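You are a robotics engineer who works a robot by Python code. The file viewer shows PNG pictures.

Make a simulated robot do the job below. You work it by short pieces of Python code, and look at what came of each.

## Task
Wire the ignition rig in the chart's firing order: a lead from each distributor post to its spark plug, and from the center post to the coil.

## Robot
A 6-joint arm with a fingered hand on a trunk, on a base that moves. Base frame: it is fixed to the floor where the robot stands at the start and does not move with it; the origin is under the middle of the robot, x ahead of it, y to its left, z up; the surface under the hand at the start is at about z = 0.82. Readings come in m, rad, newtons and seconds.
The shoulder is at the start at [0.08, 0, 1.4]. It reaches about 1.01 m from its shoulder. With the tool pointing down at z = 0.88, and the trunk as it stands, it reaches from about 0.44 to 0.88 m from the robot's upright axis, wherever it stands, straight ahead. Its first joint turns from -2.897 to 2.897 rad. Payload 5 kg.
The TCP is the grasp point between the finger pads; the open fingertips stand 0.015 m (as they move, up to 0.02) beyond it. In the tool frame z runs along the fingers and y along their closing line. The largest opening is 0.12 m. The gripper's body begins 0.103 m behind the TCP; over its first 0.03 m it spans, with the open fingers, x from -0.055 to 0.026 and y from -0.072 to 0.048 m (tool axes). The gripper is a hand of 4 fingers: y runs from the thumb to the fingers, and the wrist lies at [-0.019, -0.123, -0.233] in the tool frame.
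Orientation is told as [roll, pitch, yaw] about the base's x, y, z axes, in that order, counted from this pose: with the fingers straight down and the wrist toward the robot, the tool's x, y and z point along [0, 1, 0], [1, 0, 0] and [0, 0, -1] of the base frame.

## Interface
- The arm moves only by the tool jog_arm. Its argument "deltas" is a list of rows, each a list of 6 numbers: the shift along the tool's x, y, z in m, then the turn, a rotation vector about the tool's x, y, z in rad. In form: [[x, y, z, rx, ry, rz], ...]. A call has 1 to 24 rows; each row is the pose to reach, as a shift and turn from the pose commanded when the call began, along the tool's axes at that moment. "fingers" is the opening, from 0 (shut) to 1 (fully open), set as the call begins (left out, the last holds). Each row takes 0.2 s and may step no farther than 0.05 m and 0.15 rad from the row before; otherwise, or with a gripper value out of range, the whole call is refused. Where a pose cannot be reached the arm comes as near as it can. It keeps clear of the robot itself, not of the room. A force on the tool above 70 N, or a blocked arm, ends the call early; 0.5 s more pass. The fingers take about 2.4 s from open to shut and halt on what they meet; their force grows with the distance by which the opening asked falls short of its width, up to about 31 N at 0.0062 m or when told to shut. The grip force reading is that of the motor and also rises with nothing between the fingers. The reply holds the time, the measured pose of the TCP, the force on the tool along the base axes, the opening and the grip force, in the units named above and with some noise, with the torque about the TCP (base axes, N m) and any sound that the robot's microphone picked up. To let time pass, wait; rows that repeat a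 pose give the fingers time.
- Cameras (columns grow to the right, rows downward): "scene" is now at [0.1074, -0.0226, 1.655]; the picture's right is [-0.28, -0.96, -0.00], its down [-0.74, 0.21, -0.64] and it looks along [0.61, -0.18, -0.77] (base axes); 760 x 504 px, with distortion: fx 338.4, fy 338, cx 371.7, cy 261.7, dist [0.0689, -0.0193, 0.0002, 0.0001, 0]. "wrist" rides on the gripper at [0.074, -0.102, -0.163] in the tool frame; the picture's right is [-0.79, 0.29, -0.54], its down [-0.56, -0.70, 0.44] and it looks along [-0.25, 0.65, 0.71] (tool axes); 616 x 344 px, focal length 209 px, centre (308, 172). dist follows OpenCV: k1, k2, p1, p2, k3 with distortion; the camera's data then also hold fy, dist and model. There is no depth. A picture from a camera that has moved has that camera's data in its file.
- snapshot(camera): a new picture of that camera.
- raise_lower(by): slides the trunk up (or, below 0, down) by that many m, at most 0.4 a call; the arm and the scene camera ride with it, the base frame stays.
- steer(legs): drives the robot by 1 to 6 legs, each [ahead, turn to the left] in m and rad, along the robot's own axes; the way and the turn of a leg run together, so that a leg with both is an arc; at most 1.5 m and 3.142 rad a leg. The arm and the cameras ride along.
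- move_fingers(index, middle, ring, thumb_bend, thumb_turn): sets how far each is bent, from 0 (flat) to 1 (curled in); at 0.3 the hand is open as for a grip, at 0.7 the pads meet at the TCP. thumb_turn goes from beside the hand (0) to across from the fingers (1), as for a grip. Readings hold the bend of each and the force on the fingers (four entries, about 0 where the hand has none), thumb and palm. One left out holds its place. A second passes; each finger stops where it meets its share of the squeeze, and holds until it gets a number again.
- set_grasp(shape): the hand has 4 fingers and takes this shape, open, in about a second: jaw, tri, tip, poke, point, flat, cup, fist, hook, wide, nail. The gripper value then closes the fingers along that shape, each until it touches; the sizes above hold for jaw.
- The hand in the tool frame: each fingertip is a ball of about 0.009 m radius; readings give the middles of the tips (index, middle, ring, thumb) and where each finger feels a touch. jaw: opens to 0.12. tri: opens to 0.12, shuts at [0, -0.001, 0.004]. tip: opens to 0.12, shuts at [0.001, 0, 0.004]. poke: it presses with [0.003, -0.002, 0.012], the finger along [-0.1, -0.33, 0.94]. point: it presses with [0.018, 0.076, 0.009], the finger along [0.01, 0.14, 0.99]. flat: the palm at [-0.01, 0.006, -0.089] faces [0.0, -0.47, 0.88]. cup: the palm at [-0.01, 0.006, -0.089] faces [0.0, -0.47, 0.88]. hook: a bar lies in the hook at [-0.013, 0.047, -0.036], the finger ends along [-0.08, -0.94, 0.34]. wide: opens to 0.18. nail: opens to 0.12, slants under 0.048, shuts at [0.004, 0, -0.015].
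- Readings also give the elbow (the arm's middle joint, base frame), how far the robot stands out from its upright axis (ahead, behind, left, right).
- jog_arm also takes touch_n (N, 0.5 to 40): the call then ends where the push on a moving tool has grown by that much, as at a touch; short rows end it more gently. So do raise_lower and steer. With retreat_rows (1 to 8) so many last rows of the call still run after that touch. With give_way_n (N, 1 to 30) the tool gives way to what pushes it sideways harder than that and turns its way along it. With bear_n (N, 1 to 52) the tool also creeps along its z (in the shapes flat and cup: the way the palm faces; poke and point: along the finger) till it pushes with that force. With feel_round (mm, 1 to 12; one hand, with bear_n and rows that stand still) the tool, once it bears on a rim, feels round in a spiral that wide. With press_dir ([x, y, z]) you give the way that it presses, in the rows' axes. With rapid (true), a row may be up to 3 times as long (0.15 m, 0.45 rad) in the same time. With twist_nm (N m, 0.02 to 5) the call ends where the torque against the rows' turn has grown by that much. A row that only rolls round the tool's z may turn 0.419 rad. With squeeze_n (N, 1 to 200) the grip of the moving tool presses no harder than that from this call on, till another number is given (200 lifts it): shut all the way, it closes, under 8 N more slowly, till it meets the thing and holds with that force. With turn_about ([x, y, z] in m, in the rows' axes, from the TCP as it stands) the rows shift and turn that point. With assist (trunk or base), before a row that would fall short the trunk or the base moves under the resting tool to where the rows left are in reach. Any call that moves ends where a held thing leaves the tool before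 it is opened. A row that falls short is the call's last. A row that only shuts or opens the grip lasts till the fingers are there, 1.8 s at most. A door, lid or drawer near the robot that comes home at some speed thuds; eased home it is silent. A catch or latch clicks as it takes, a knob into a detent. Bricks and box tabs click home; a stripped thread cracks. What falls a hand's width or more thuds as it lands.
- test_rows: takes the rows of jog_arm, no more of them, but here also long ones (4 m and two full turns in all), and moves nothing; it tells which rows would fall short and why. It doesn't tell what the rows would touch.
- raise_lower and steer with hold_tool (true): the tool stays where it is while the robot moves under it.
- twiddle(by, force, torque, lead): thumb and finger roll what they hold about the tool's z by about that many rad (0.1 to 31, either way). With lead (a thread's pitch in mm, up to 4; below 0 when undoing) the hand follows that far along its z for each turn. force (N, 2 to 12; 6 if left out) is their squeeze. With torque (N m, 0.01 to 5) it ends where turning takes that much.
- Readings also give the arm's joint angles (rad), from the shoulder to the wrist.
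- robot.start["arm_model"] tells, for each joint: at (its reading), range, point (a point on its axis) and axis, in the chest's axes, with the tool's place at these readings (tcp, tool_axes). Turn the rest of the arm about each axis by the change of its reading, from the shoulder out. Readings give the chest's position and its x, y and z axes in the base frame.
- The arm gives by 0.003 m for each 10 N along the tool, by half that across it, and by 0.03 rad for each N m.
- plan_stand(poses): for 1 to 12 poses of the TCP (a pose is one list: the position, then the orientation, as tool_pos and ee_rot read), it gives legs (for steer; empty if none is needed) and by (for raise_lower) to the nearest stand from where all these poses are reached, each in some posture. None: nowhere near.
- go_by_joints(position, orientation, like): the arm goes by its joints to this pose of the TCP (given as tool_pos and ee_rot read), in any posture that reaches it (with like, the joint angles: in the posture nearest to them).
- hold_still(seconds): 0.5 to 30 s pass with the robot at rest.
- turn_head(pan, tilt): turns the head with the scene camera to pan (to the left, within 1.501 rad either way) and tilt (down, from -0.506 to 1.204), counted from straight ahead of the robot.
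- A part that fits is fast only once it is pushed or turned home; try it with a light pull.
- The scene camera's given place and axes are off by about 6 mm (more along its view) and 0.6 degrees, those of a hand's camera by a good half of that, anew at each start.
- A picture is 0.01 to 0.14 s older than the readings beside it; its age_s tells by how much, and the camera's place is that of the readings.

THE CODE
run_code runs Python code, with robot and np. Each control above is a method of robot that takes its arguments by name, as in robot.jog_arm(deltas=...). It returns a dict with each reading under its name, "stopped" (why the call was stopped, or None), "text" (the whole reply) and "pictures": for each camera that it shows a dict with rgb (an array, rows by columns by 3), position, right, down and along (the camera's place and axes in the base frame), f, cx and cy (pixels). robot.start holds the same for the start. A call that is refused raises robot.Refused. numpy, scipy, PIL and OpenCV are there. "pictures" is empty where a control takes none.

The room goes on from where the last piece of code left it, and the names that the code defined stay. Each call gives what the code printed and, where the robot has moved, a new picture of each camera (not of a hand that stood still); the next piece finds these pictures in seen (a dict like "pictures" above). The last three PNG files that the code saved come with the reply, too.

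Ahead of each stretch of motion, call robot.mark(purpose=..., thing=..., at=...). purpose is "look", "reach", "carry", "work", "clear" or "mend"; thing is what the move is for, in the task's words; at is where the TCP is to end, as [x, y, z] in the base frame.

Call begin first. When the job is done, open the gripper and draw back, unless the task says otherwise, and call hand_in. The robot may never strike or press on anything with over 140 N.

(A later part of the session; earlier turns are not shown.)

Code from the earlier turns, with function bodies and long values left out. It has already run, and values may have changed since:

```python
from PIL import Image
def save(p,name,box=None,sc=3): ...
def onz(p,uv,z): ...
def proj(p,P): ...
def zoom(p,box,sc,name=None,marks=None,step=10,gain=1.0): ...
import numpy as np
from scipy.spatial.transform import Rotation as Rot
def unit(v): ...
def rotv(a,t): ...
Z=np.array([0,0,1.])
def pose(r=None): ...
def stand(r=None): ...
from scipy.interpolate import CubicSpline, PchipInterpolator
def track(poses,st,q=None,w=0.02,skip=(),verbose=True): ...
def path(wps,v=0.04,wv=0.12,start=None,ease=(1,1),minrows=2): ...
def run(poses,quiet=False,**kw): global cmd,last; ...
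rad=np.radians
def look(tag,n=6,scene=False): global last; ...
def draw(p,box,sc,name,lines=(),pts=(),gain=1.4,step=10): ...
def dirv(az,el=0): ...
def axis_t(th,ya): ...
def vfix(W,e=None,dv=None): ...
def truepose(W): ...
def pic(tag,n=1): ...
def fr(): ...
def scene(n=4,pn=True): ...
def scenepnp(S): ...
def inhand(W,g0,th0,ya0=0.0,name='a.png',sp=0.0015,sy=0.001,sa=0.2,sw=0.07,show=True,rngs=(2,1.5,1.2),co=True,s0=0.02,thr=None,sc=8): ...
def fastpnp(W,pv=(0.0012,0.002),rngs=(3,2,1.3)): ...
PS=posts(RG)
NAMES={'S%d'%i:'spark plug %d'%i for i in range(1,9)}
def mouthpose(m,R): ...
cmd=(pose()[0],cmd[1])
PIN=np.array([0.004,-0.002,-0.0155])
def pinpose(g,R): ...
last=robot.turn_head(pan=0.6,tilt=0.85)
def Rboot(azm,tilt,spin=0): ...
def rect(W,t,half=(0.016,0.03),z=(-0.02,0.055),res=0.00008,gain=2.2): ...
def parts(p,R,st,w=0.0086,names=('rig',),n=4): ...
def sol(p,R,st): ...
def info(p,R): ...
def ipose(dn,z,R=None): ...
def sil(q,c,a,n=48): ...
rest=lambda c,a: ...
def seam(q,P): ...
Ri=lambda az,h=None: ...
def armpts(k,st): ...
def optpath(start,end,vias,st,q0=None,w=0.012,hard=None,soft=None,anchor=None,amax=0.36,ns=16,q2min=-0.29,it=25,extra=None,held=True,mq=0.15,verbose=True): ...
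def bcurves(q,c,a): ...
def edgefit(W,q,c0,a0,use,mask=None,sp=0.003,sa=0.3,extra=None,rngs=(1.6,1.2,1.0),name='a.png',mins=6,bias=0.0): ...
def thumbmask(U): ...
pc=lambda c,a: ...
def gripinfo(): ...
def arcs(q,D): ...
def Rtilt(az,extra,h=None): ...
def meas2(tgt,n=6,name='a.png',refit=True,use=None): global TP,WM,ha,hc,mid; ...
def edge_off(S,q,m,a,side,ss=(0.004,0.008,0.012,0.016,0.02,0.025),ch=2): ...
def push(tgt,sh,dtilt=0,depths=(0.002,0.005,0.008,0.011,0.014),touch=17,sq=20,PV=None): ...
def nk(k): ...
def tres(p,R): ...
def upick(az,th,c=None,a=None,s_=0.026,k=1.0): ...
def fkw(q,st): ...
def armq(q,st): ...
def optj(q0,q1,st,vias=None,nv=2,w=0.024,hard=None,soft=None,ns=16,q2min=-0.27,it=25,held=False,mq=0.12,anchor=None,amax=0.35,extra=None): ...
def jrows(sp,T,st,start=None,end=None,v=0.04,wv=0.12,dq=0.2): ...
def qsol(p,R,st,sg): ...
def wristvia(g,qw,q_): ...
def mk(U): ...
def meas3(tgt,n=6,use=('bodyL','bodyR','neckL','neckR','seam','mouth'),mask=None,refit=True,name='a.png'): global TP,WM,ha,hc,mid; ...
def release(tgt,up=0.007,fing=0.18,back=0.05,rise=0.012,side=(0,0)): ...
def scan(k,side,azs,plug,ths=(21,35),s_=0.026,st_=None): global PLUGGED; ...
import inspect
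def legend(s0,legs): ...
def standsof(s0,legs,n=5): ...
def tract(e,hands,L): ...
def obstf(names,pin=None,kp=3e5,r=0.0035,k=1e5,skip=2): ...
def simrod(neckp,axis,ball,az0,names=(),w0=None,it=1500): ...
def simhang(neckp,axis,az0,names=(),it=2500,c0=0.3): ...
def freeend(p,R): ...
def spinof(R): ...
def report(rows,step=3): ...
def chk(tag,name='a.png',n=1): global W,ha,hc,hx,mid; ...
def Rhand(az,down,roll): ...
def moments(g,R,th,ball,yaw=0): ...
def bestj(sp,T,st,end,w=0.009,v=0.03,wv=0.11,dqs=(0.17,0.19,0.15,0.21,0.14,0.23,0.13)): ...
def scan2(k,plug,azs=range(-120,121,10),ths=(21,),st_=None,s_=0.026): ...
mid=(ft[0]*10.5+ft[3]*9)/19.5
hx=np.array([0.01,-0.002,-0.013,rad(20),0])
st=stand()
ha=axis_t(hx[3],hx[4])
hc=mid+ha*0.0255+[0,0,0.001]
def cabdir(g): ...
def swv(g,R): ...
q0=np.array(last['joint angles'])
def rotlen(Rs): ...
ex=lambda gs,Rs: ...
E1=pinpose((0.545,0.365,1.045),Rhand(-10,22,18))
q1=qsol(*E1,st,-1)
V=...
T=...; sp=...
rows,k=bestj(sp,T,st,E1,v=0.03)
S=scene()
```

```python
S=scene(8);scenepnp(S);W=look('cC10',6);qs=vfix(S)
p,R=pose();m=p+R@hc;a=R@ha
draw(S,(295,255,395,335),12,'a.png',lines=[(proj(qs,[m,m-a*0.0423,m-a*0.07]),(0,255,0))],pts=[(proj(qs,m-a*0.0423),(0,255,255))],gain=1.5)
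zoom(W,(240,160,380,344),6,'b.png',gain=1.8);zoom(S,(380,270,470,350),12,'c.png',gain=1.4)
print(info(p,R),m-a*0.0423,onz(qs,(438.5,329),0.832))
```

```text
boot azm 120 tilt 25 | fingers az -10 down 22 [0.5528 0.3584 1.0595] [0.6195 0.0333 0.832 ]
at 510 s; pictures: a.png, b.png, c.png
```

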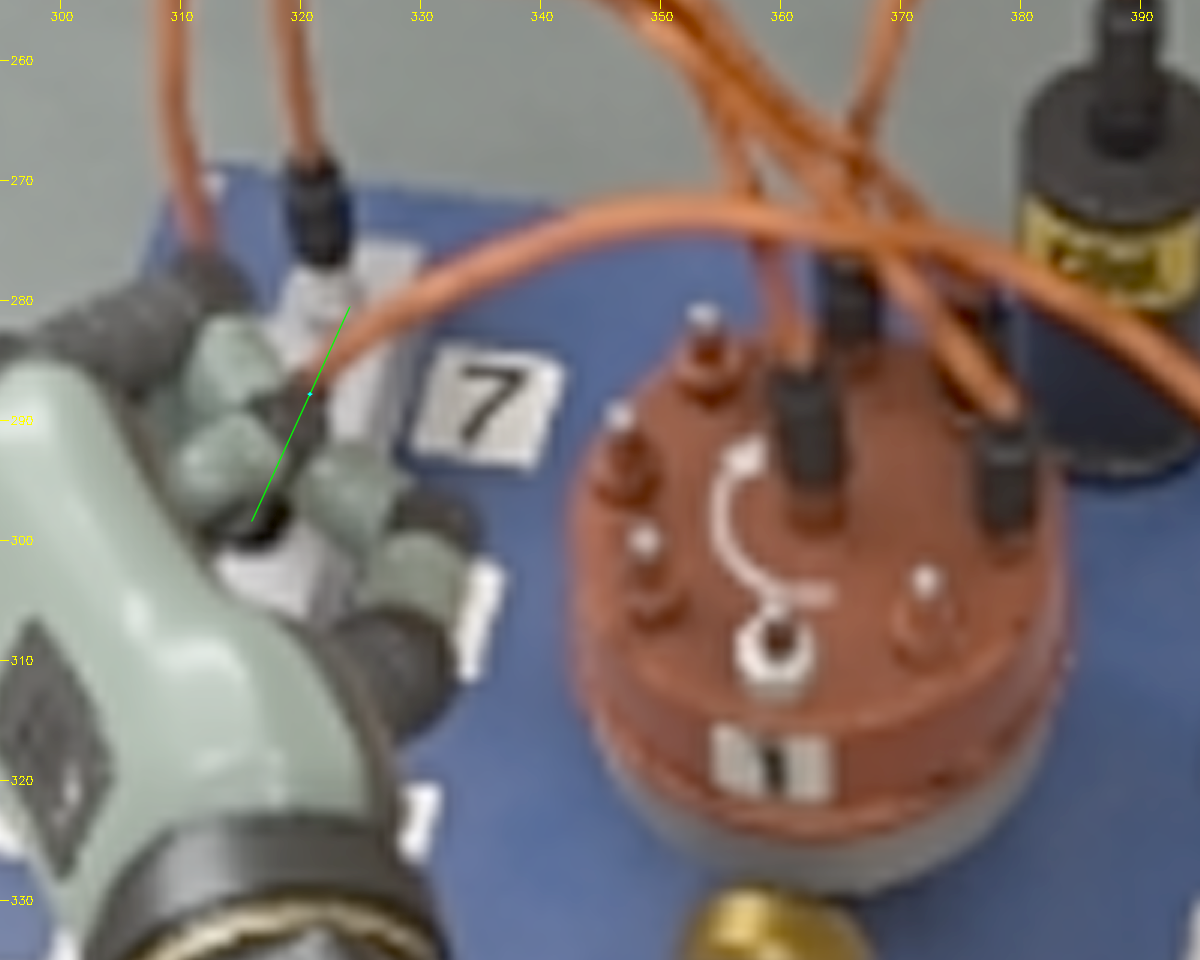

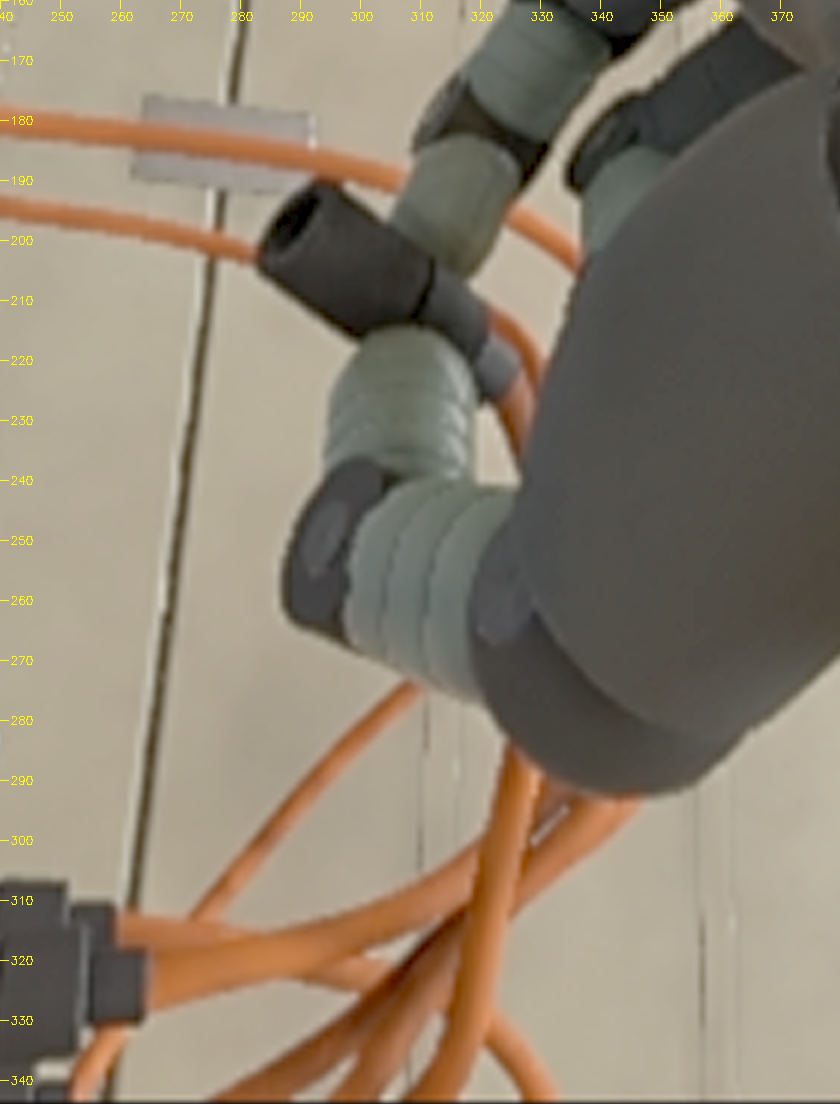

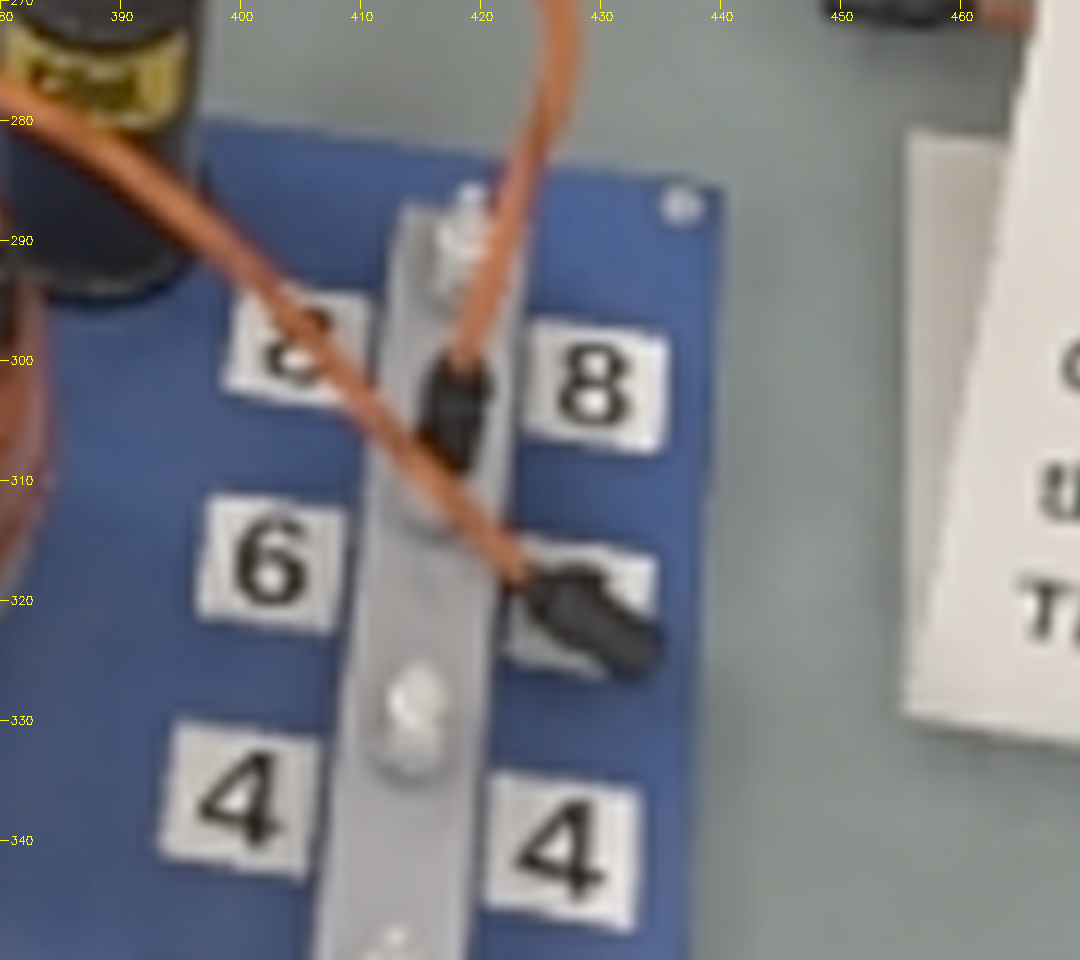

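```python
st=stand();q0=np.array(last['joint angles']);hx[3]=rad(-8)
WP=[((0.535,0.36,1.14),-14,-8,40),((0.515,0.335,1.26),-26,-20,66),((0.505,0.31,1.345),-36,-23,80)]
Qs=[q0]+[qsol(*pinpose(g,Rhand(az,dn,ro)),st,-1) for g,az,dn,ro in WP];print(np.round(Qs,2))
Qs=np.array(Qs);tk=np.r_[0,np.cumsum(np.abs(np.diff(Qs,axis=0)).max(1)**0.7)];sp=PchipInterpolator(tk,Qs)
E1=pinpose(WP[-1][0],Rhand(*WP[-1][1:]));rows,k=bestj(sp,tk[-1],st,E1,v=0.035,wv=0.125,dqs=(0.22,0.2,0.24));report(rows,4)
if k['margin']>0.04 and k['worst'][0][0]>0.02:
    robot.mark(purpose="mend",thing="lead for plug 3: let the boot swivel back in the pinch",at=list(map(float,E1[0])))
    r=run(rows);fr();t_=chk('cC11','b.png');print(last['t'])
    save(last['pictures']['scene'],'c.png',sc=2)
```

```text
[[-0.98 -0.11  0.    1.86 -0.37 -0.32 -0.73]
 [-1.06 -0.1   0.    1.67 -2.64 -0.6   1.5 ]
 [-1.11  0.    0.    1.68 -2.64 -1.    1.57]
 [-1.12  0.09  0.    1.77 -2.6  -1.09  1.51]]
rows 20 joint margin 0.16 (2, 1) max dq 0.21 end q [-1.12  0.09  0.    1.77 -2.6  -1.09  1.51] 
 clear [(0.0519, 'cab_a', 'ttip', 6), (0.0533, 'rig', 'thumb', 3), (0.0554, 'cab_c', 'index', 8), (0.0578, 'cab_e', 'ttip', 7), (0.0996, 'cab_b', 'ttip', 5), (0.1382, 'table', 'cam', 9)]
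[0.547 0.36  1.043] boot azm 119 tilt 25 | fingers az -11 down 22 spin 45 free [0.645 0.185 0.738]
[0.562 0.322 1.046] boot azm 96 tilt 22 | fingers az -21 down 15 spin 60 free [0.582 0.121 0.745]
[0.562 0.322 1.081] boot azm 66 tilt 27 | fingers az -21 down 4 spin 91 free [0.48  0.14  0.772]
[0.532 0.358 1.156] boot azm 59 tilt 47 | fingers az -15 down -10 spin 108 free [0.433 0.195 0.812]
[0.513 0.33  1.281] boot azm 49 tilt 74 | fingers az -28 down -21 spin 114 free [0.404 0.202 0.893]
[0.505 0.31  1.345] boot azm 46 tilt 83 | fingers az -36 down -23 spin 114 free [0.395 0.197 0.943]
t 514.1 stop None pos [0.5138 0.2976 1.3518] err [ 0.2 -1.7 -1.7] [ 0.     0.004 -0.003] F [0.4, -0.3, -1.0] w 0.0093 gf 19.0
   {'touch': [[0.0071, 0.0069, -0.0148], None, None, [0.0061, -0.0106, -0.0157]], "joints allow a turn about the tool's z of": [1.92, -0.873]}
  fingers [17.8, 0.0, 0.0, 0.1, 17.6, 0.0] [0.007, 0.0124, -0.014] [0.0066, -0.0166, -0.016] [[0.0071, 0.0069, -0.0148], None, None, [0.0061, -0.0106, -0.0157]]
inhand pt [ 12.   -0.7 -11.1] th -7.9 yaw 6.9 sd [0.2  0.39 0.56] [1.3 1. ] mouth [ 31.7   1.7 -13.9] n 45 0 rms 0.29
s 24.6 off [ 0.7 -0.3  4.4] theta -7.9 yaw 6.9
514.1
Traceback (most recent call last):
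  File "code298", line 9, in <module>
    save(last['pictures']['scene'],'c.png',sc=2)
         ~~~~~~~~~~~~~~~~^^^^^^^^^
KeyError: 'scene'
at 514 s; pictures: scene, wrist, b.png
```

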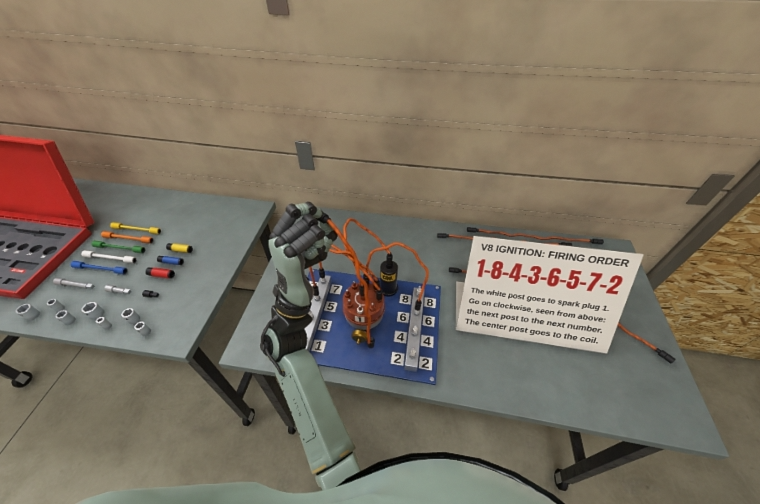

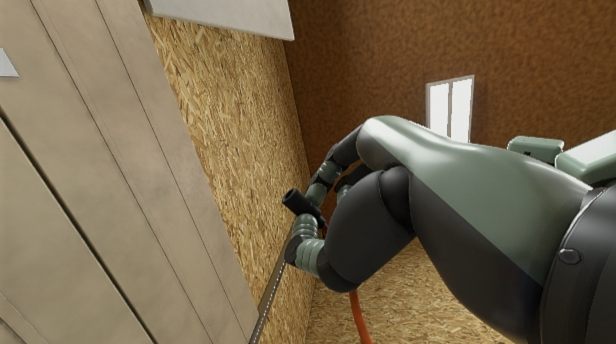

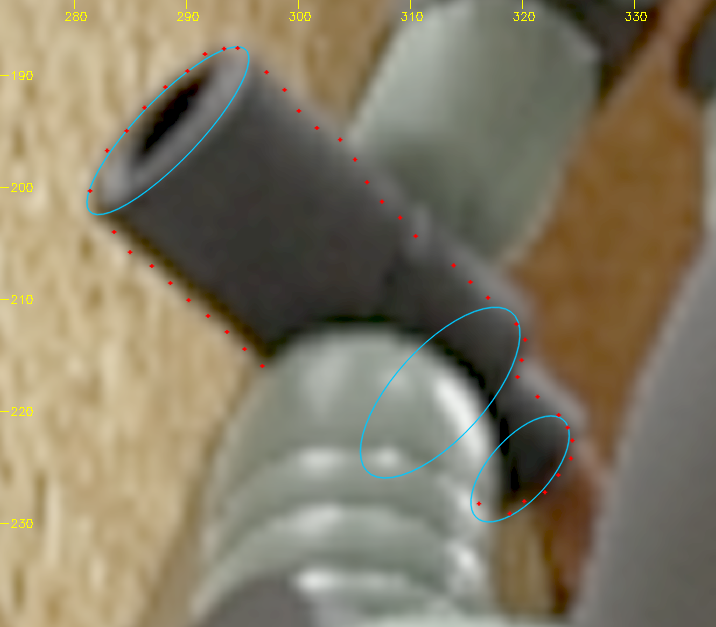

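```python
def th_now():
    global hc,ha,hx,mid,W
    W=pic('t',1);ft=np.array(last['fingertips']);mid=(ft[0]*10.5+ft[3]*9)/19.5
    hc,ha,hx=inhand(W,hx[:3],hx[3],hx[4],co=False,rngs=(2.5,1.5,1.2),name=None,show=False);s_=(hc-mid)@ha
    print('t %.1f theta %.1f yaw %.1f s %.1f'%(last['t'],np.degrees(hx[3]),np.degrees(hx[4]),s_*1000),np.round((hc-ha*s_-mid)*1000,1),'gf',last['grasp_force'],'w',last['gripper_width'],last.get('touch'));return np.degrees(hx[3])
sq=13
for i in range(4):
    run([cmd],squeeze_n=sq,fingers=0,quiet=True);t_=th_now()
    if t_>14: break
zoom(W,(275,175,340,240),11,'a.png',gain=2)
```

```text
t 517.8 theta -1.1 yaw 3.6 s 25.1 [0.  1.2 5.3] gf 13.6 w 0.0095 [[0.0046, 0.0058, -0.0149], None, None, [0.0036, -0.0104, -0.0154]]
t 518.3 theta 1.2 yaw 2.9 s 24.9 [-0.2  1.4  5.8] gf 12.9 w 0.0092 [[0.005, 0.0062, -0.0141], None, None, [0.0037, -0.0095, -0.0163]]
t 518.8 theta 1.4 yaw 2.1 s 24.7 [-0.2  1.9  6.3] gf 13.4 w 0.0092 [[0.0054, 0.0057, -0.0148], None, None, [0.0039, -0.0107, -0.0164]]
t 519.3 theta 6.3 yaw 3.1 s 25.3 [-0.8  2.   6.3] gf 12.1 w 0.0092 [[0.0048, 0.0057, -0.0149], None, None, [0.0042, -0.0101, -0.0163]]
at 519 s; pictures: scene, wrist, a.png
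```

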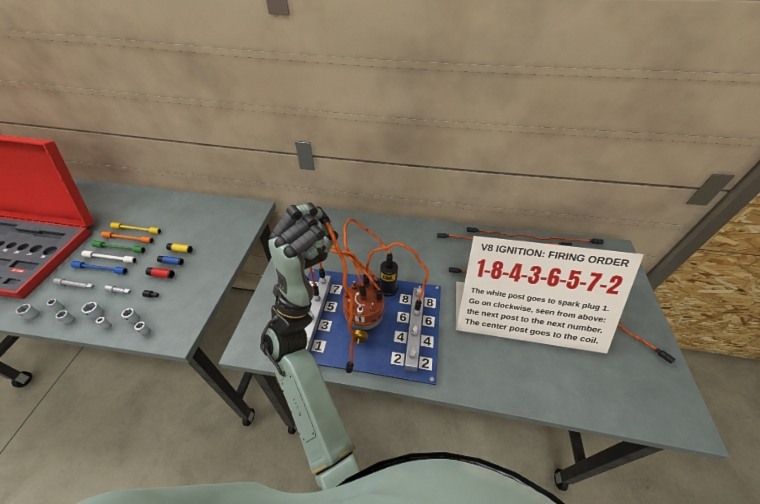

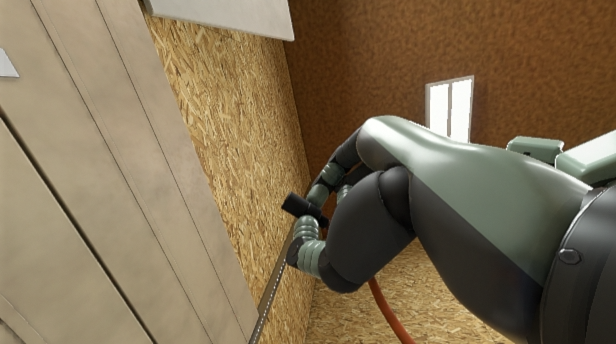

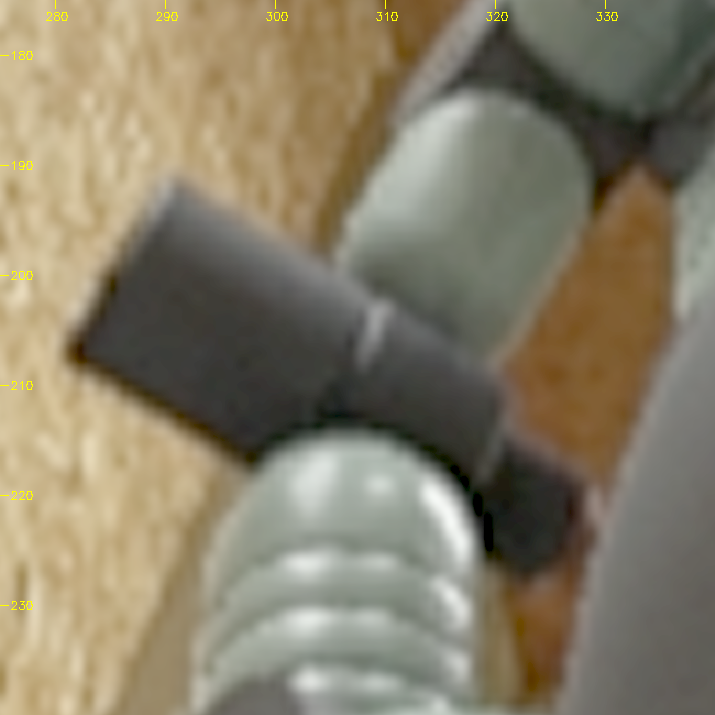

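```python
last=robot.snapshot(camera='wrist');hx[3]=rad(17);t_=th_now()
for i in range(4):
    if t_>17: break
    run([cmd],quiet=True);t_=th_now()
def neutral(g,azm,tilt,bias=0):
    global ha
    h0=ha;ha=axis_t(hx[3],0);R=Rboot(azm,tilt,90+bias);ha=h0;return pinpose(g,R)
st=stand();hx[3]+=rad(1.5)
E1=neutral((0.505,0.325,1.17),22,52,2);rows=path([neutral((0.50,0.315,1.30),28,74,2),E1],v=0.035,wv=0.125);k=track(rows,st,w=0.009)
robot.mark(purpose="carry",thing="lead for plug 3 to its distributor post",at=[0.64,0.30,1.02])
if k['margin']>0.04:
    run(rows,squeeze_n=20,fingers=0);t_=th_now()
    E2=neutral((0.55,0.335,1.065),17,32,3);rows=path([neutral((0.52,0.333,1.10),19,40,3),E2],v=0.03,wv=0.125);k=track(rows,st,w=0.009)
    if 8<t_<35 and k['margin']>0.04: run(rows);t_=th_now()
print(info(*cmd));zoom(W,(275,175,340,240),11,'a.png',gain=2)
```

```text
Traceback (most recent call last):
  File "code300", line 1, in <module>
    last=robot.snapshot(camera='wrist');hx[3]=rad(17);t_=th_now()
                                                         ~~~~~~^^
  File "code299", line 3, in th_now
    W=pic('t',1);ft=np.array(last['fingertips']);mid=(ft[0]*10.5+ft[3]*9)/19.5
                             ~~~~^^^^^^^^^^^^^^
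KeyError: 'fingertips'
at 522 s; pictures: none, as the robot has not moved
```

```python
run([cmd],squeeze_n=20,fingers=0,quiet=True);hx[3]=rad(22);t_=th_now()
def neutral(g,azm,tilt,bias=0):
    global ha
    h0=ha;ha=axis_t(hx[3],0);R=Rboot(azm,tilt,90+bias);ha=h0;return pinpose(g,R)
st=stand();b_=float(np.clip((20-t_)*1.0,-12,8))
E1=neutral((0.505,0.325,1.17),22,52,b_/2);rows=path([neutral((0.50,0.315,1.30),26,74,b_),E1],v=0.035,wv=0.125);k=track(rows,st,w=0.009)
robot.mark(purpose="carry",thing="lead for plug 3 to its distributor post",at=[0.64,0.30,1.02])
zoom(W,(275,175,340,240),11,'b.png',gain=2)
if k['margin']>0.04 and 5<t_<45:
    run(rows);t_=th_now();b_=float(np.clip((20-t_)*0.7,-8,8))
    E2=neutral((0.55,0.335,1.065),17,32,2);rows=path([neutral((0.52,0.333,1.10),19,40,b_),E2],v=0.03,wv=0.125);k=track(rows,st,w=0.009)
    if 8<t_<38 and k['margin']>0.04: run(rows);t_=th_now()
print(info(*cmd));zoom(W,(275,175,340,240),11,'a.png',gain=2)
```

```text
t 526.0 theta 32.7 yaw 0.3 s 28.0 [-2.5  1.6  3.8] gf 19.8 w 0.0098 [[0.0053, 0.0071, -0.0153], None, None, [0.0034, -0.0105, -0.0171]]
rows 12 joint margin 0.35 (11, 1) max dq 0.14 end q [-1.36  0.08  0.    1.83 -1.65 -1.34  0.75] 
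 clear [(0.1182, 'cab_e', 'itip', 11), (0.1196, 'cab_c', 'itip', 11), (0.1311, 'cab_a', 'itip', 11), (0.1813, 'rig', 'thumb', 11), (0.1838, 'cab_b', 'itip', 11), (0.2334, 'table2', 'cam', 11)]
t 529.1 stop None pos [0.5157 0.3134 1.1676] err [1.1 1.  0.4] [ 0.    -0.004 -0.005] F [0.4, -0.7, 0.1] w 0.0097 gf 19.9
   {'touch': [[0.0045, 0.007, -0.0154], None, None, [0.0033, -0.01, -0.0172]], "joints allow a turn about the tool's z of": [1.047, -2.094]}
t 529.1 theta 31.2 yaw 2.6 s 27.8 [-1.1 -0.6  1.8] gf 19.9 w 0.0097 [[0.0045, 0.007, -0.0154], None, None, [0.0033, -0.01, -0.0172]]
rows 7 joint margin 0.41 (2, 1) max dq 0.08 end q [-1.29  0.17  0.    1.53 -1.51 -1.29  0.6 ] 
 clear [(0.043, 'cab_c', 'index', 6), (0.0595, 'cab_e', 'index', 6), (0.0692, 'cab_a', 'index', 6), (0.0826, 'rig', 'thumb', 6), (0.1193, 'cab_b', 'itip', 6), (0.1791, 'board', 'cam', 6)]
t 531.2 stop None pos [0.559  0.3228 1.0624] err [ 0.2  1.  -0. ] [-0.002  0.    -0.007] F [0.9, 0.5, -0.4] w 0.0097 gf 20.0
   {'touch': [[0.0046, 0.0067, -0.0143], None, None, [0.0043, -0.0094, -0.0167]], "joints allow a turn about the tool's z of": [1.222, -2.269]}
t 531.2 theta 31.2 yaw 2.7 s 27.6 [-0.8 -1.1  1.4] gf 20.0 w 0.0097 [[0.0046, 0.0067, -0.0143], None, None, [0.0043, -0.0094, -0.0167]]
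boot azm 17 tilt 35 | fingers az -54 down 25
at 531 s; pictures: scene, wrist, b.png, a.png
```

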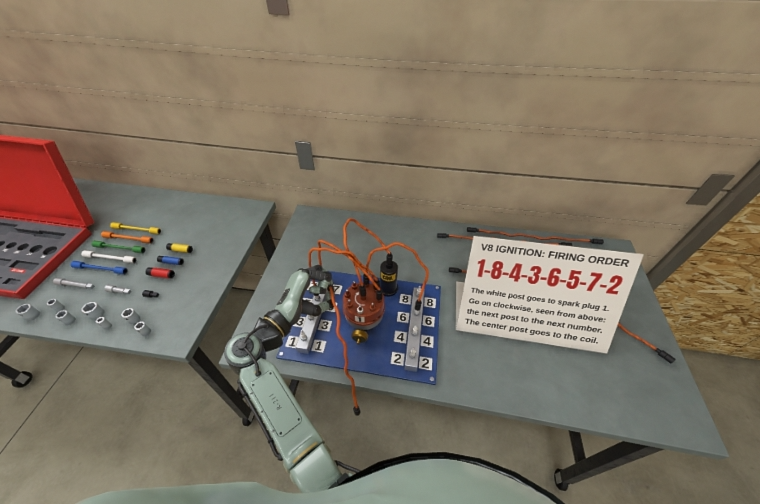

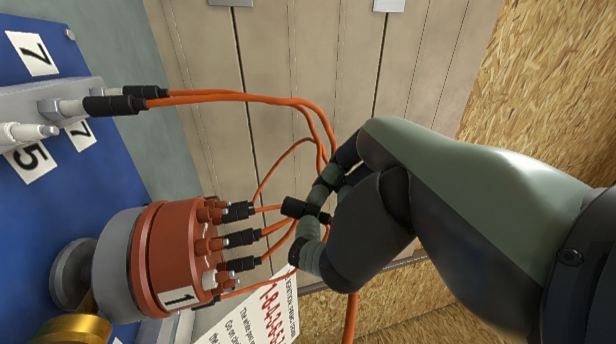

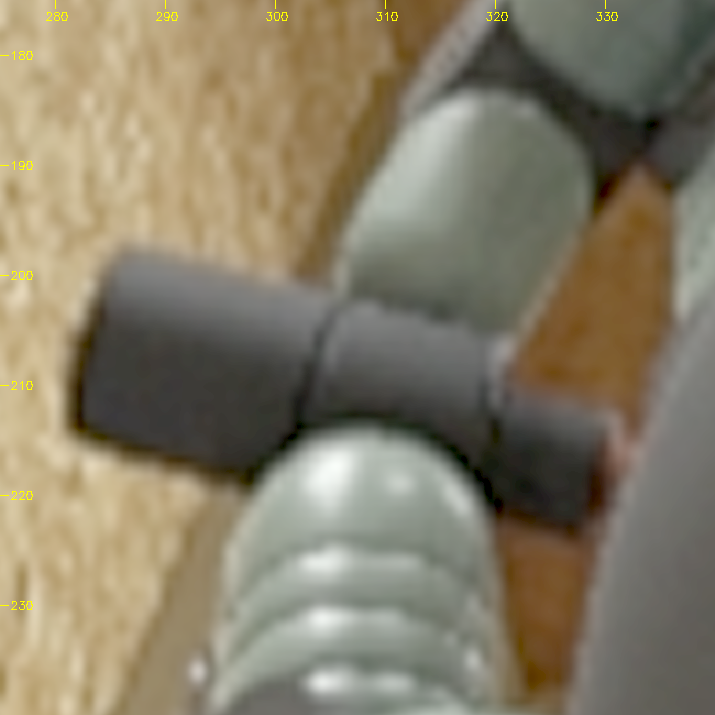

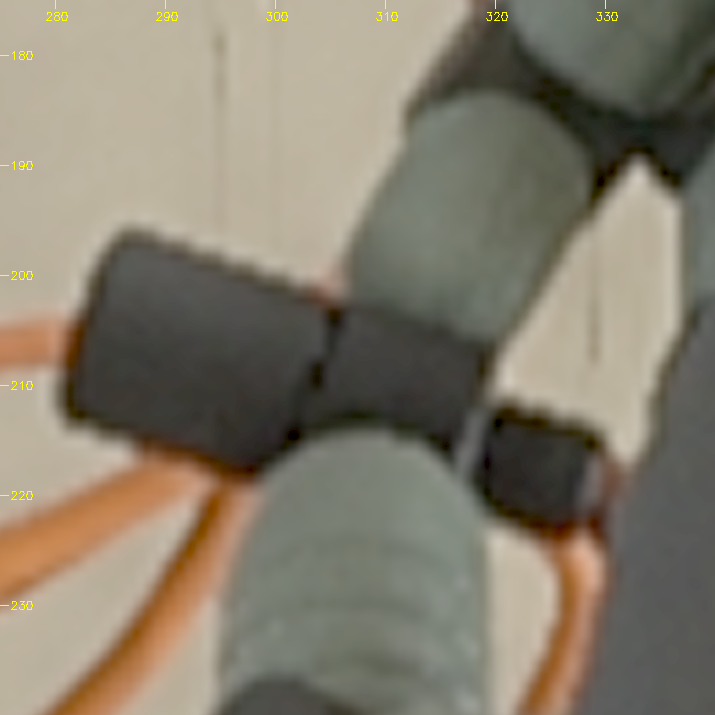

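```python
st=stand();R3=neutral((0,0,0),19,7,0)[1];hovp=mouthpose(PS['P3']+[-0.002,0.002,0.010],R3);print(info(*hovp))
rows=path([neutral((0.59,0.322,1.038),18,24,0),neutral((0.62,0.306,1.025),19,14,0),hovp],v=0.018,wv=0.08);k=track(rows,st,w=0.0097)
print([parts(p,R,st,0.0097,('rig',),1) for p,R in rows],parts(*hovp,st,0.0097,('rig','cab_a','cab_c','cab_e'),6))
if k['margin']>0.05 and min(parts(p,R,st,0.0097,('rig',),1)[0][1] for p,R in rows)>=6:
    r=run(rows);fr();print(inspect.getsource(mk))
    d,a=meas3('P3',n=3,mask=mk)
```

```text
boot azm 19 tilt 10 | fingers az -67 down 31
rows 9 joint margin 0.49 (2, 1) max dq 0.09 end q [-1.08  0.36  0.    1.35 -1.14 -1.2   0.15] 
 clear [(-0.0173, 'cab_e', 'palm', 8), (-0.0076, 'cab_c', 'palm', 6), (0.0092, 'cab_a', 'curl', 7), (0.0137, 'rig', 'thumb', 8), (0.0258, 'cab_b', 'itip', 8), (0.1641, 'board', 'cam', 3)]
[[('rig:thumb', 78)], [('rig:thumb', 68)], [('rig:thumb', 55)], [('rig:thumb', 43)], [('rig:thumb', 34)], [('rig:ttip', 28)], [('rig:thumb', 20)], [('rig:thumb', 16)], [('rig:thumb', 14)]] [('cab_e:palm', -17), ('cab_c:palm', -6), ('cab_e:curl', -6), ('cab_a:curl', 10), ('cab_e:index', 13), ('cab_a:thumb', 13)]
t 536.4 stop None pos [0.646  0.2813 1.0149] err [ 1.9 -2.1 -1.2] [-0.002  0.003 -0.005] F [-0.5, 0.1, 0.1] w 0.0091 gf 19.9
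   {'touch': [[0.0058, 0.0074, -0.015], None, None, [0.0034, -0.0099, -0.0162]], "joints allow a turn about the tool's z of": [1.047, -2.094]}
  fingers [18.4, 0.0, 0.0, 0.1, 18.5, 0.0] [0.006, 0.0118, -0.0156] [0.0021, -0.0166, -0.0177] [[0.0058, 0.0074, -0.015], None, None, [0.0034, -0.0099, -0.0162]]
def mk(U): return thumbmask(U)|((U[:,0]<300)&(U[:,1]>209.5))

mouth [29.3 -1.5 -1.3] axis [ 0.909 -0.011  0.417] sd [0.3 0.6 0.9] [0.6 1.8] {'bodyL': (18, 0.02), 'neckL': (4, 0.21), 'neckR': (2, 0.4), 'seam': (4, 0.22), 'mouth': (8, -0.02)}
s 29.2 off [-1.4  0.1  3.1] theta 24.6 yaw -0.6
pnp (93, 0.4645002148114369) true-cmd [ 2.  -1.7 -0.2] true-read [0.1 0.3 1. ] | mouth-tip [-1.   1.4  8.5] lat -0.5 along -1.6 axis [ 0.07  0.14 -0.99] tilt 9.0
at 537 s; pictures: scene, wrist, a.png, c.png
```

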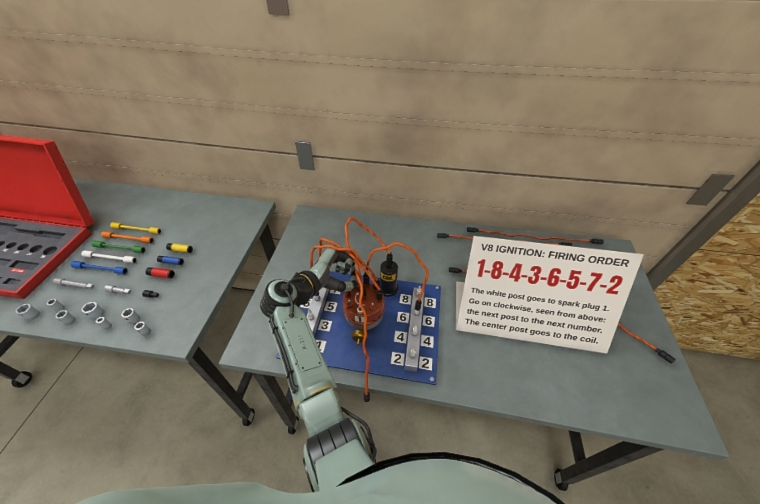

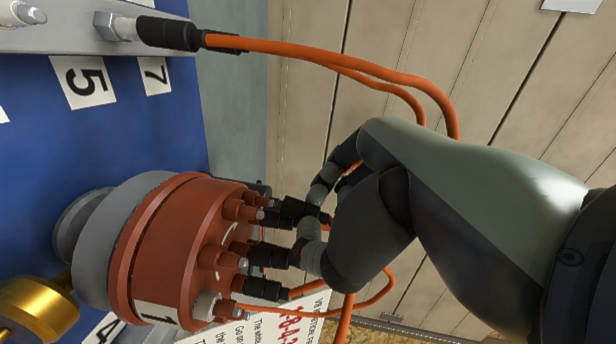

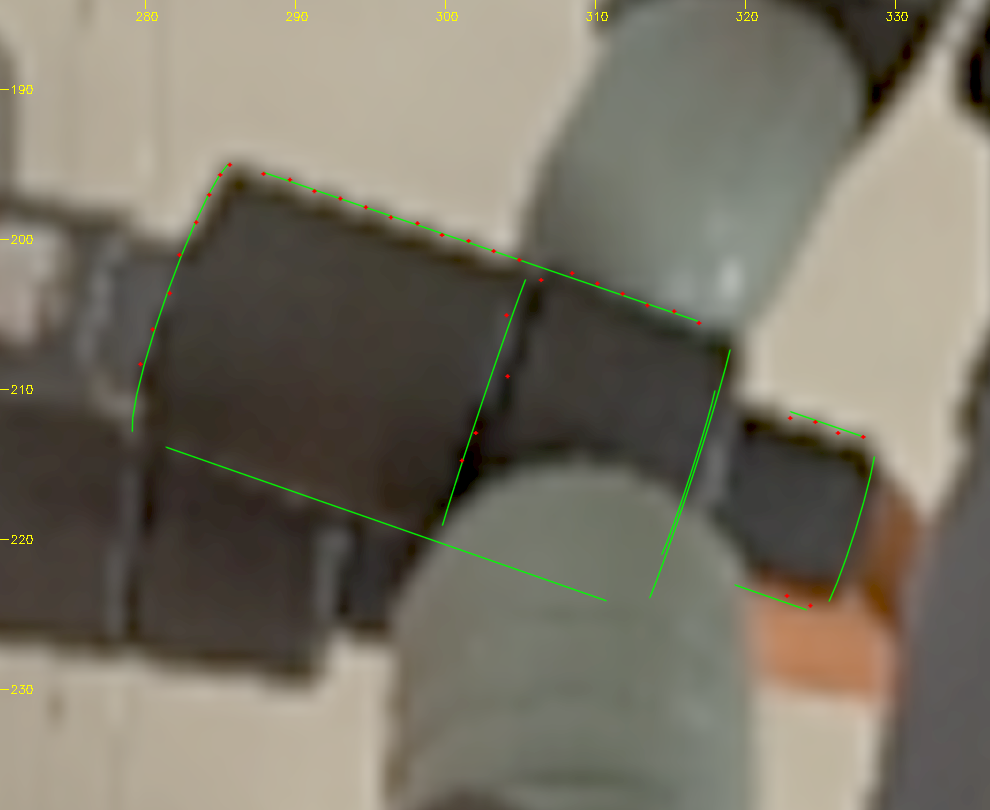

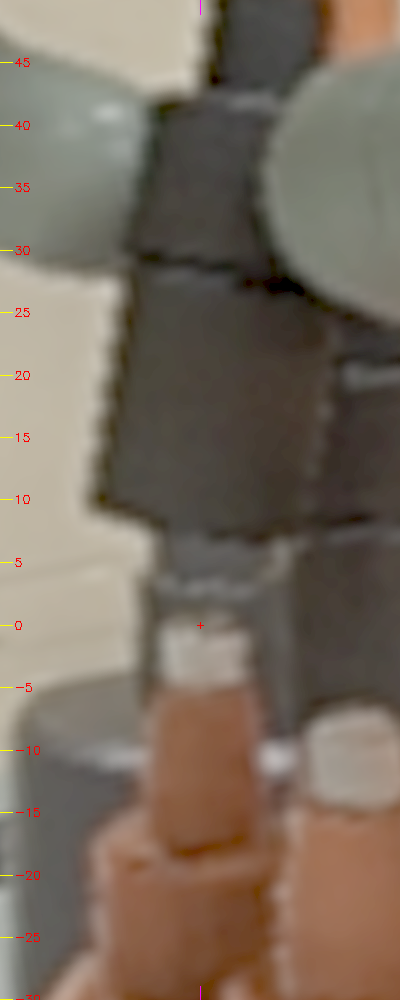

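```python
def slide3(tgt,d,a,deep=0.010,touch=3,fix=1.0):
    "lower the mouth onto the tip, righting the boot about its mouth once it is on"
    p0,Rk=cmd;m0=p0+Rk@hc-d;ax=np.cross(a,-Z);ang=np.arcsin(np.linalg.norm(ax));ax=unit(ax)
    robot.mark(purpose="work",thing="lead boot onto "+NAMES[tgt],at=list(map(float,p0-d-[0,0,0.015])))
    zs=[z for z in(0.016,0.011,0.007,0.004) if z<d[2]-0.002]+[0.0015,-0.0005,-0.0025,-0.005,-0.0075,-deep];rows=[]
    for z in zs:
        f=np.interp(z,[-0.0075,-0.0005,0.007],[1,0.35,0])*fix;R=rotv(ax,ang*f)@Rk;rows.append((m0+[0,0,z]-R@hc,R))
    return run(rows,touch_n=touch)
d,a=meas3('P3',n=2,mask=mk,name='b.png')
if np.hypot(*d[:2])<0.005 and 0.004<d[2]<0.013:
    r=slide3('P3',d,a);fr();d,a=meas3('P3',n=3,mask=mk)
```

```text
mouth [30.2 -2.4 -2.8] axis [ 0.925 -0.028  0.378] sd [0.3 0.6 0.9] [0.6 1.9] {'bodyL': (18, 0.04), 'neckL': (4, 0.11), 'neckR': (2, 0.51), 'seam': (7, 0.33), 'mouth': (8, -0.07)}
s 29.3 off [-1.1 -0.2  2.7] theta 22.2 yaw -1.6
pnp (96, 0.5038933426159213) true-cmd [ 1.4 -1.   0.2] true-read [-0.4  1.   1.5] | mouth-tip [-2.8  3.6  8.8] lat -1.0 along -4.4 axis [ 0.04  0.17 -0.98] tilt 10.3
t 542.0 stop stopped in row 7: the force on the tool changed by as much as was asked; the commanded pose now lies on the row's line, as far along as the tool got pos [0.6501 0.2827 1.0007] err [0. 0. 0.] [0. 0. 0.] F [-0.7, -1.1, 0.6] w 0.0093 gf 19.9
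   {'touch': [[0.0046, 0.0067, -0.0148], None, None, [0.0016, -0.0096, -0.0174]], "joints allow a turn about the tool's z of": [0.698, -1.745], 'stopped in row 7': "the force on the tool changed by as much as was asked; the commanded pose now lies on the row's line, as far along as the tool got"}
  fingers [18.6, 0.1, 0.1, 0.0, 19.7, 0.1] [0.006, 0.0118, -0.0156] [0.0012, -0.0171, -0.0176] [[0.0046, 0.0067, -0.0148], None, None, [0.0016, -0.0096, -0.0174]]
mouth [28.3 -1.9  0.7] axis [ 0.872 -0.027  0.489] sd [0.3 0.7 1.1] [0.5 1.6] {'bodyL': (18, -0.01), 'neckL': (4, 0.12), 'neckR': (2, 0.64), 'seam': (7, -0.09), 'mouth': (5, 0.01)}
s 29.8 off [-1.5  0.4  2.6] theta 29.3 yaw -1.5
pnp (87, 0.21205202533249537) true-cmd [0.9 1.  1.4] true-read [0.9 1.  1.4] | mouth-tip [ 3.2 -3.  -7.3] lat 0.2 along 4.4 axis [ 0.04 -0.11 -0.99] tilt 6.5
at 542 s; pictures: scene, wrist, b.png, a.png, c.png
```

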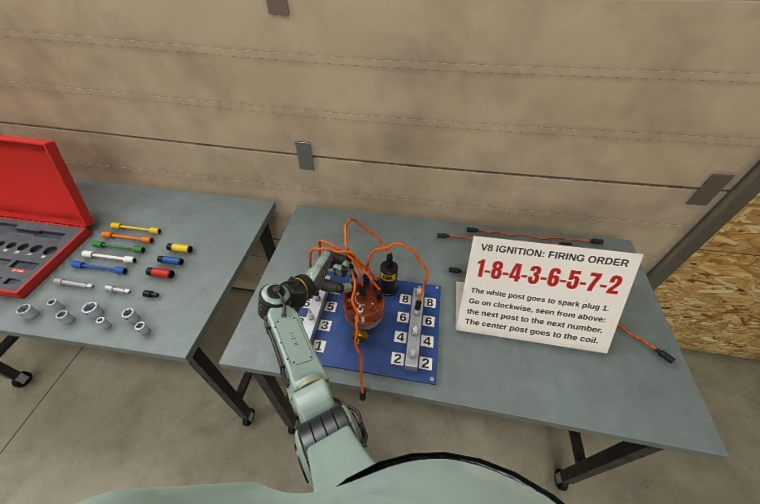

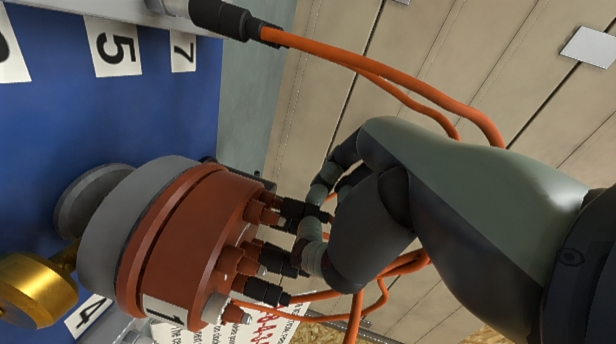

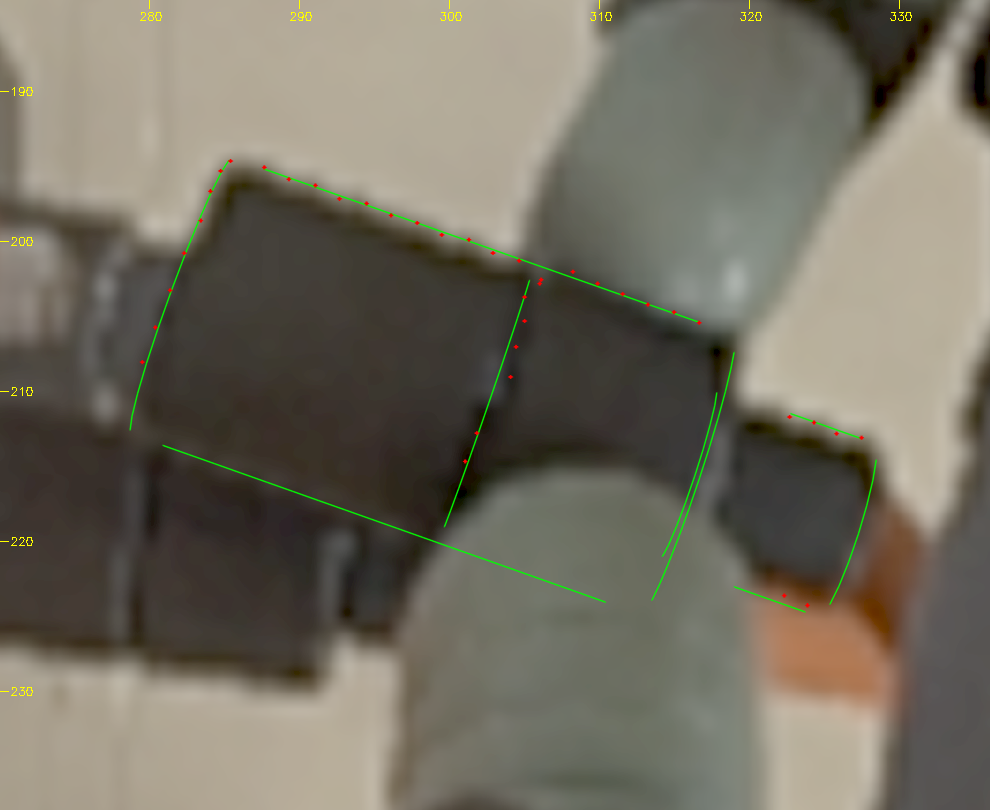

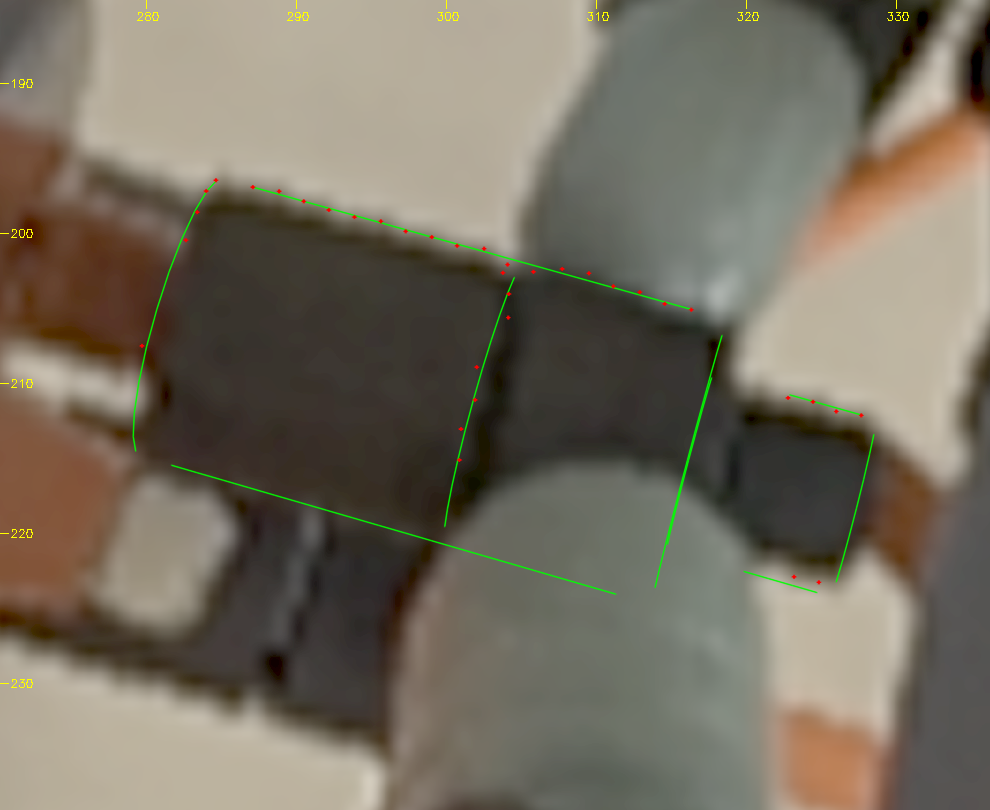

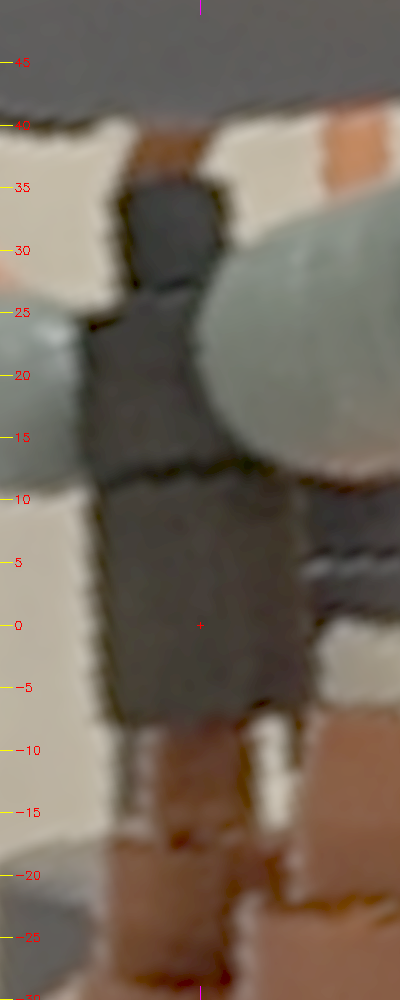

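```python
r=push('P3',(-0.0021,-0.0011,0),0,depths=(.003,.006,.009,.012,.015),touch=17,sq=22)
W=look('pP3',4);print(fastpnp(W));Image.fromarray(rect(W,PS['P3'],z=(-0.035,0.05))).save('a.png');TP=truepose(W);print(np.round((TP[0]+TP[1]@mid-PS['P3'])*1000,1))
```

```text
t 543.7 stop None pos [0.6488 0.2825 0.9916] err [0.8 0.9 5.9] [ 0.005 -0.002 -0.001] F [1.8, 0.3, 11.7] w 0.0096 gf 21.9
   {'touch': [[0.0052, 0.0071, -0.0148], None, None, [0.0019, -0.0094, -0.0169]], "joints allow a turn about the tool's z of": [0.698, -1.571], 'heard': 'snap'}
  fingers [22.3, 0.0, 0.0, 0.0, 21.5, 0.1] [0.005, 0.0127, -0.0148] [0.0007, -0.0162, -0.0166] [[0.0052, 0.0071, -0.0148], None, None, [0.0019, -0.0094, -0.0169]]
HEARD ['heard: snap']
(81, 0.15911784460955525)
[-1.2  3.1 12.4]
at 544 s; pictures: scene, wrist, a.png
```

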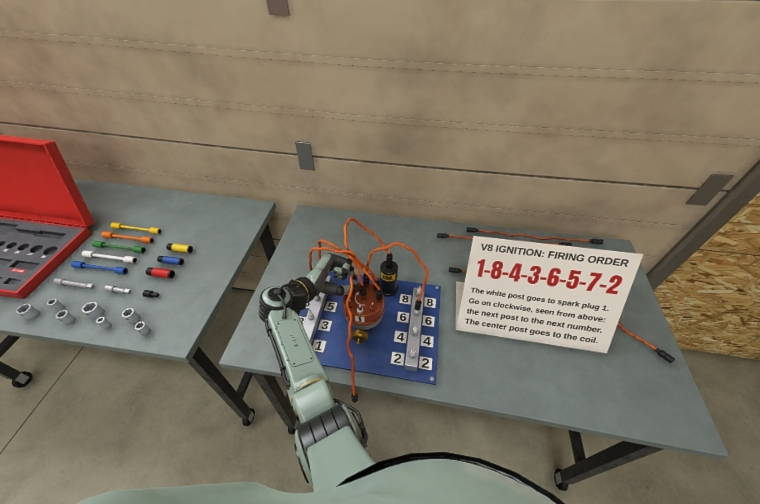

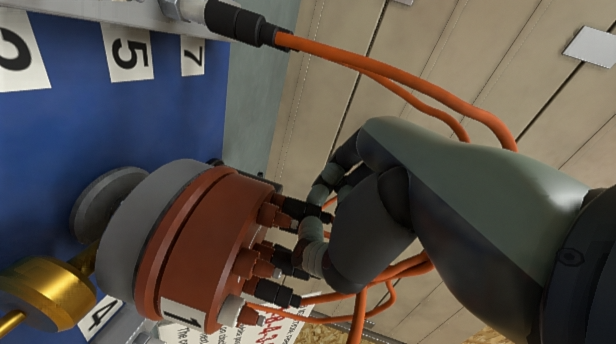

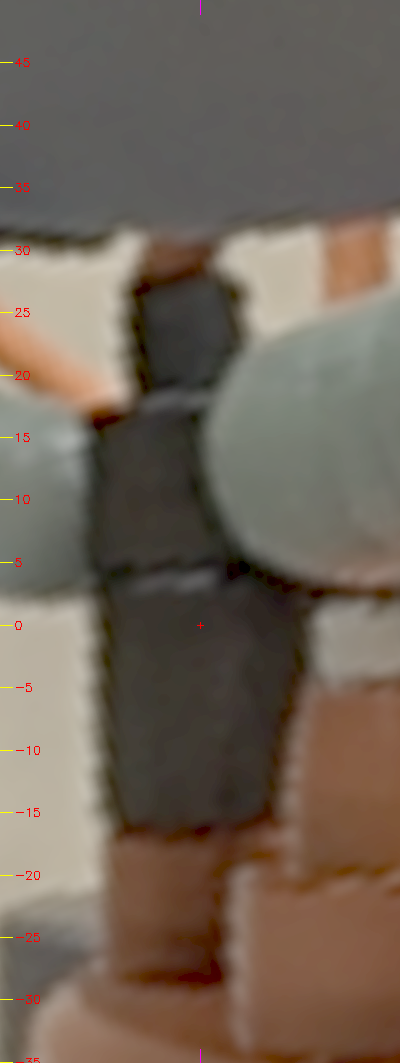

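```python
print(info(*cmd),parts(*pose(),st,0.021,('rig',),4))
W=release('P3',up=0.007,fing=0.16,back=0.05,rise=-0.006,side=(-0.012,0.004))
S=scene();zoom(S,(250,200,480,440),4.5,'c.png',step=20)
```

```text
boot azm -69 tilt 7 | fingers az -70 down 23 [('rig:thumb', 7), ('rig:itip', 10), ('rig:ttip', 10), ('rig:index', 15)]
rows 5 joint margin 0.69 (4, 5) max dq 0.03 end q [-1.19  0.44  0.    1.14 -1.27 -1.31  0.18] 
 clear [(-0.0034, 'cab_e', 'palm', 0), (0.0033, 'cab_c', 'palm', 3), (0.0117, 'rig', 'thumb', 0), (0.0199, 'cab_a', 'thumb', 0), (0.0343, 'cab_b', 'itip', 0), (0.1409, 'board', 'cam', 0)]
t 546.6 stop None pos [0.6189 0.3298 1.0068] err [-1.2  0.8  0.9] [0.002 0.007 0.   ] F [0.5, -0.5, 1.0] w 0.0206 gf 0.1
   {"joints allow a turn about the tool's z of": [0.698, -1.745]}
at 547 s; pictures: scene, wrist, a.png, c.png
```

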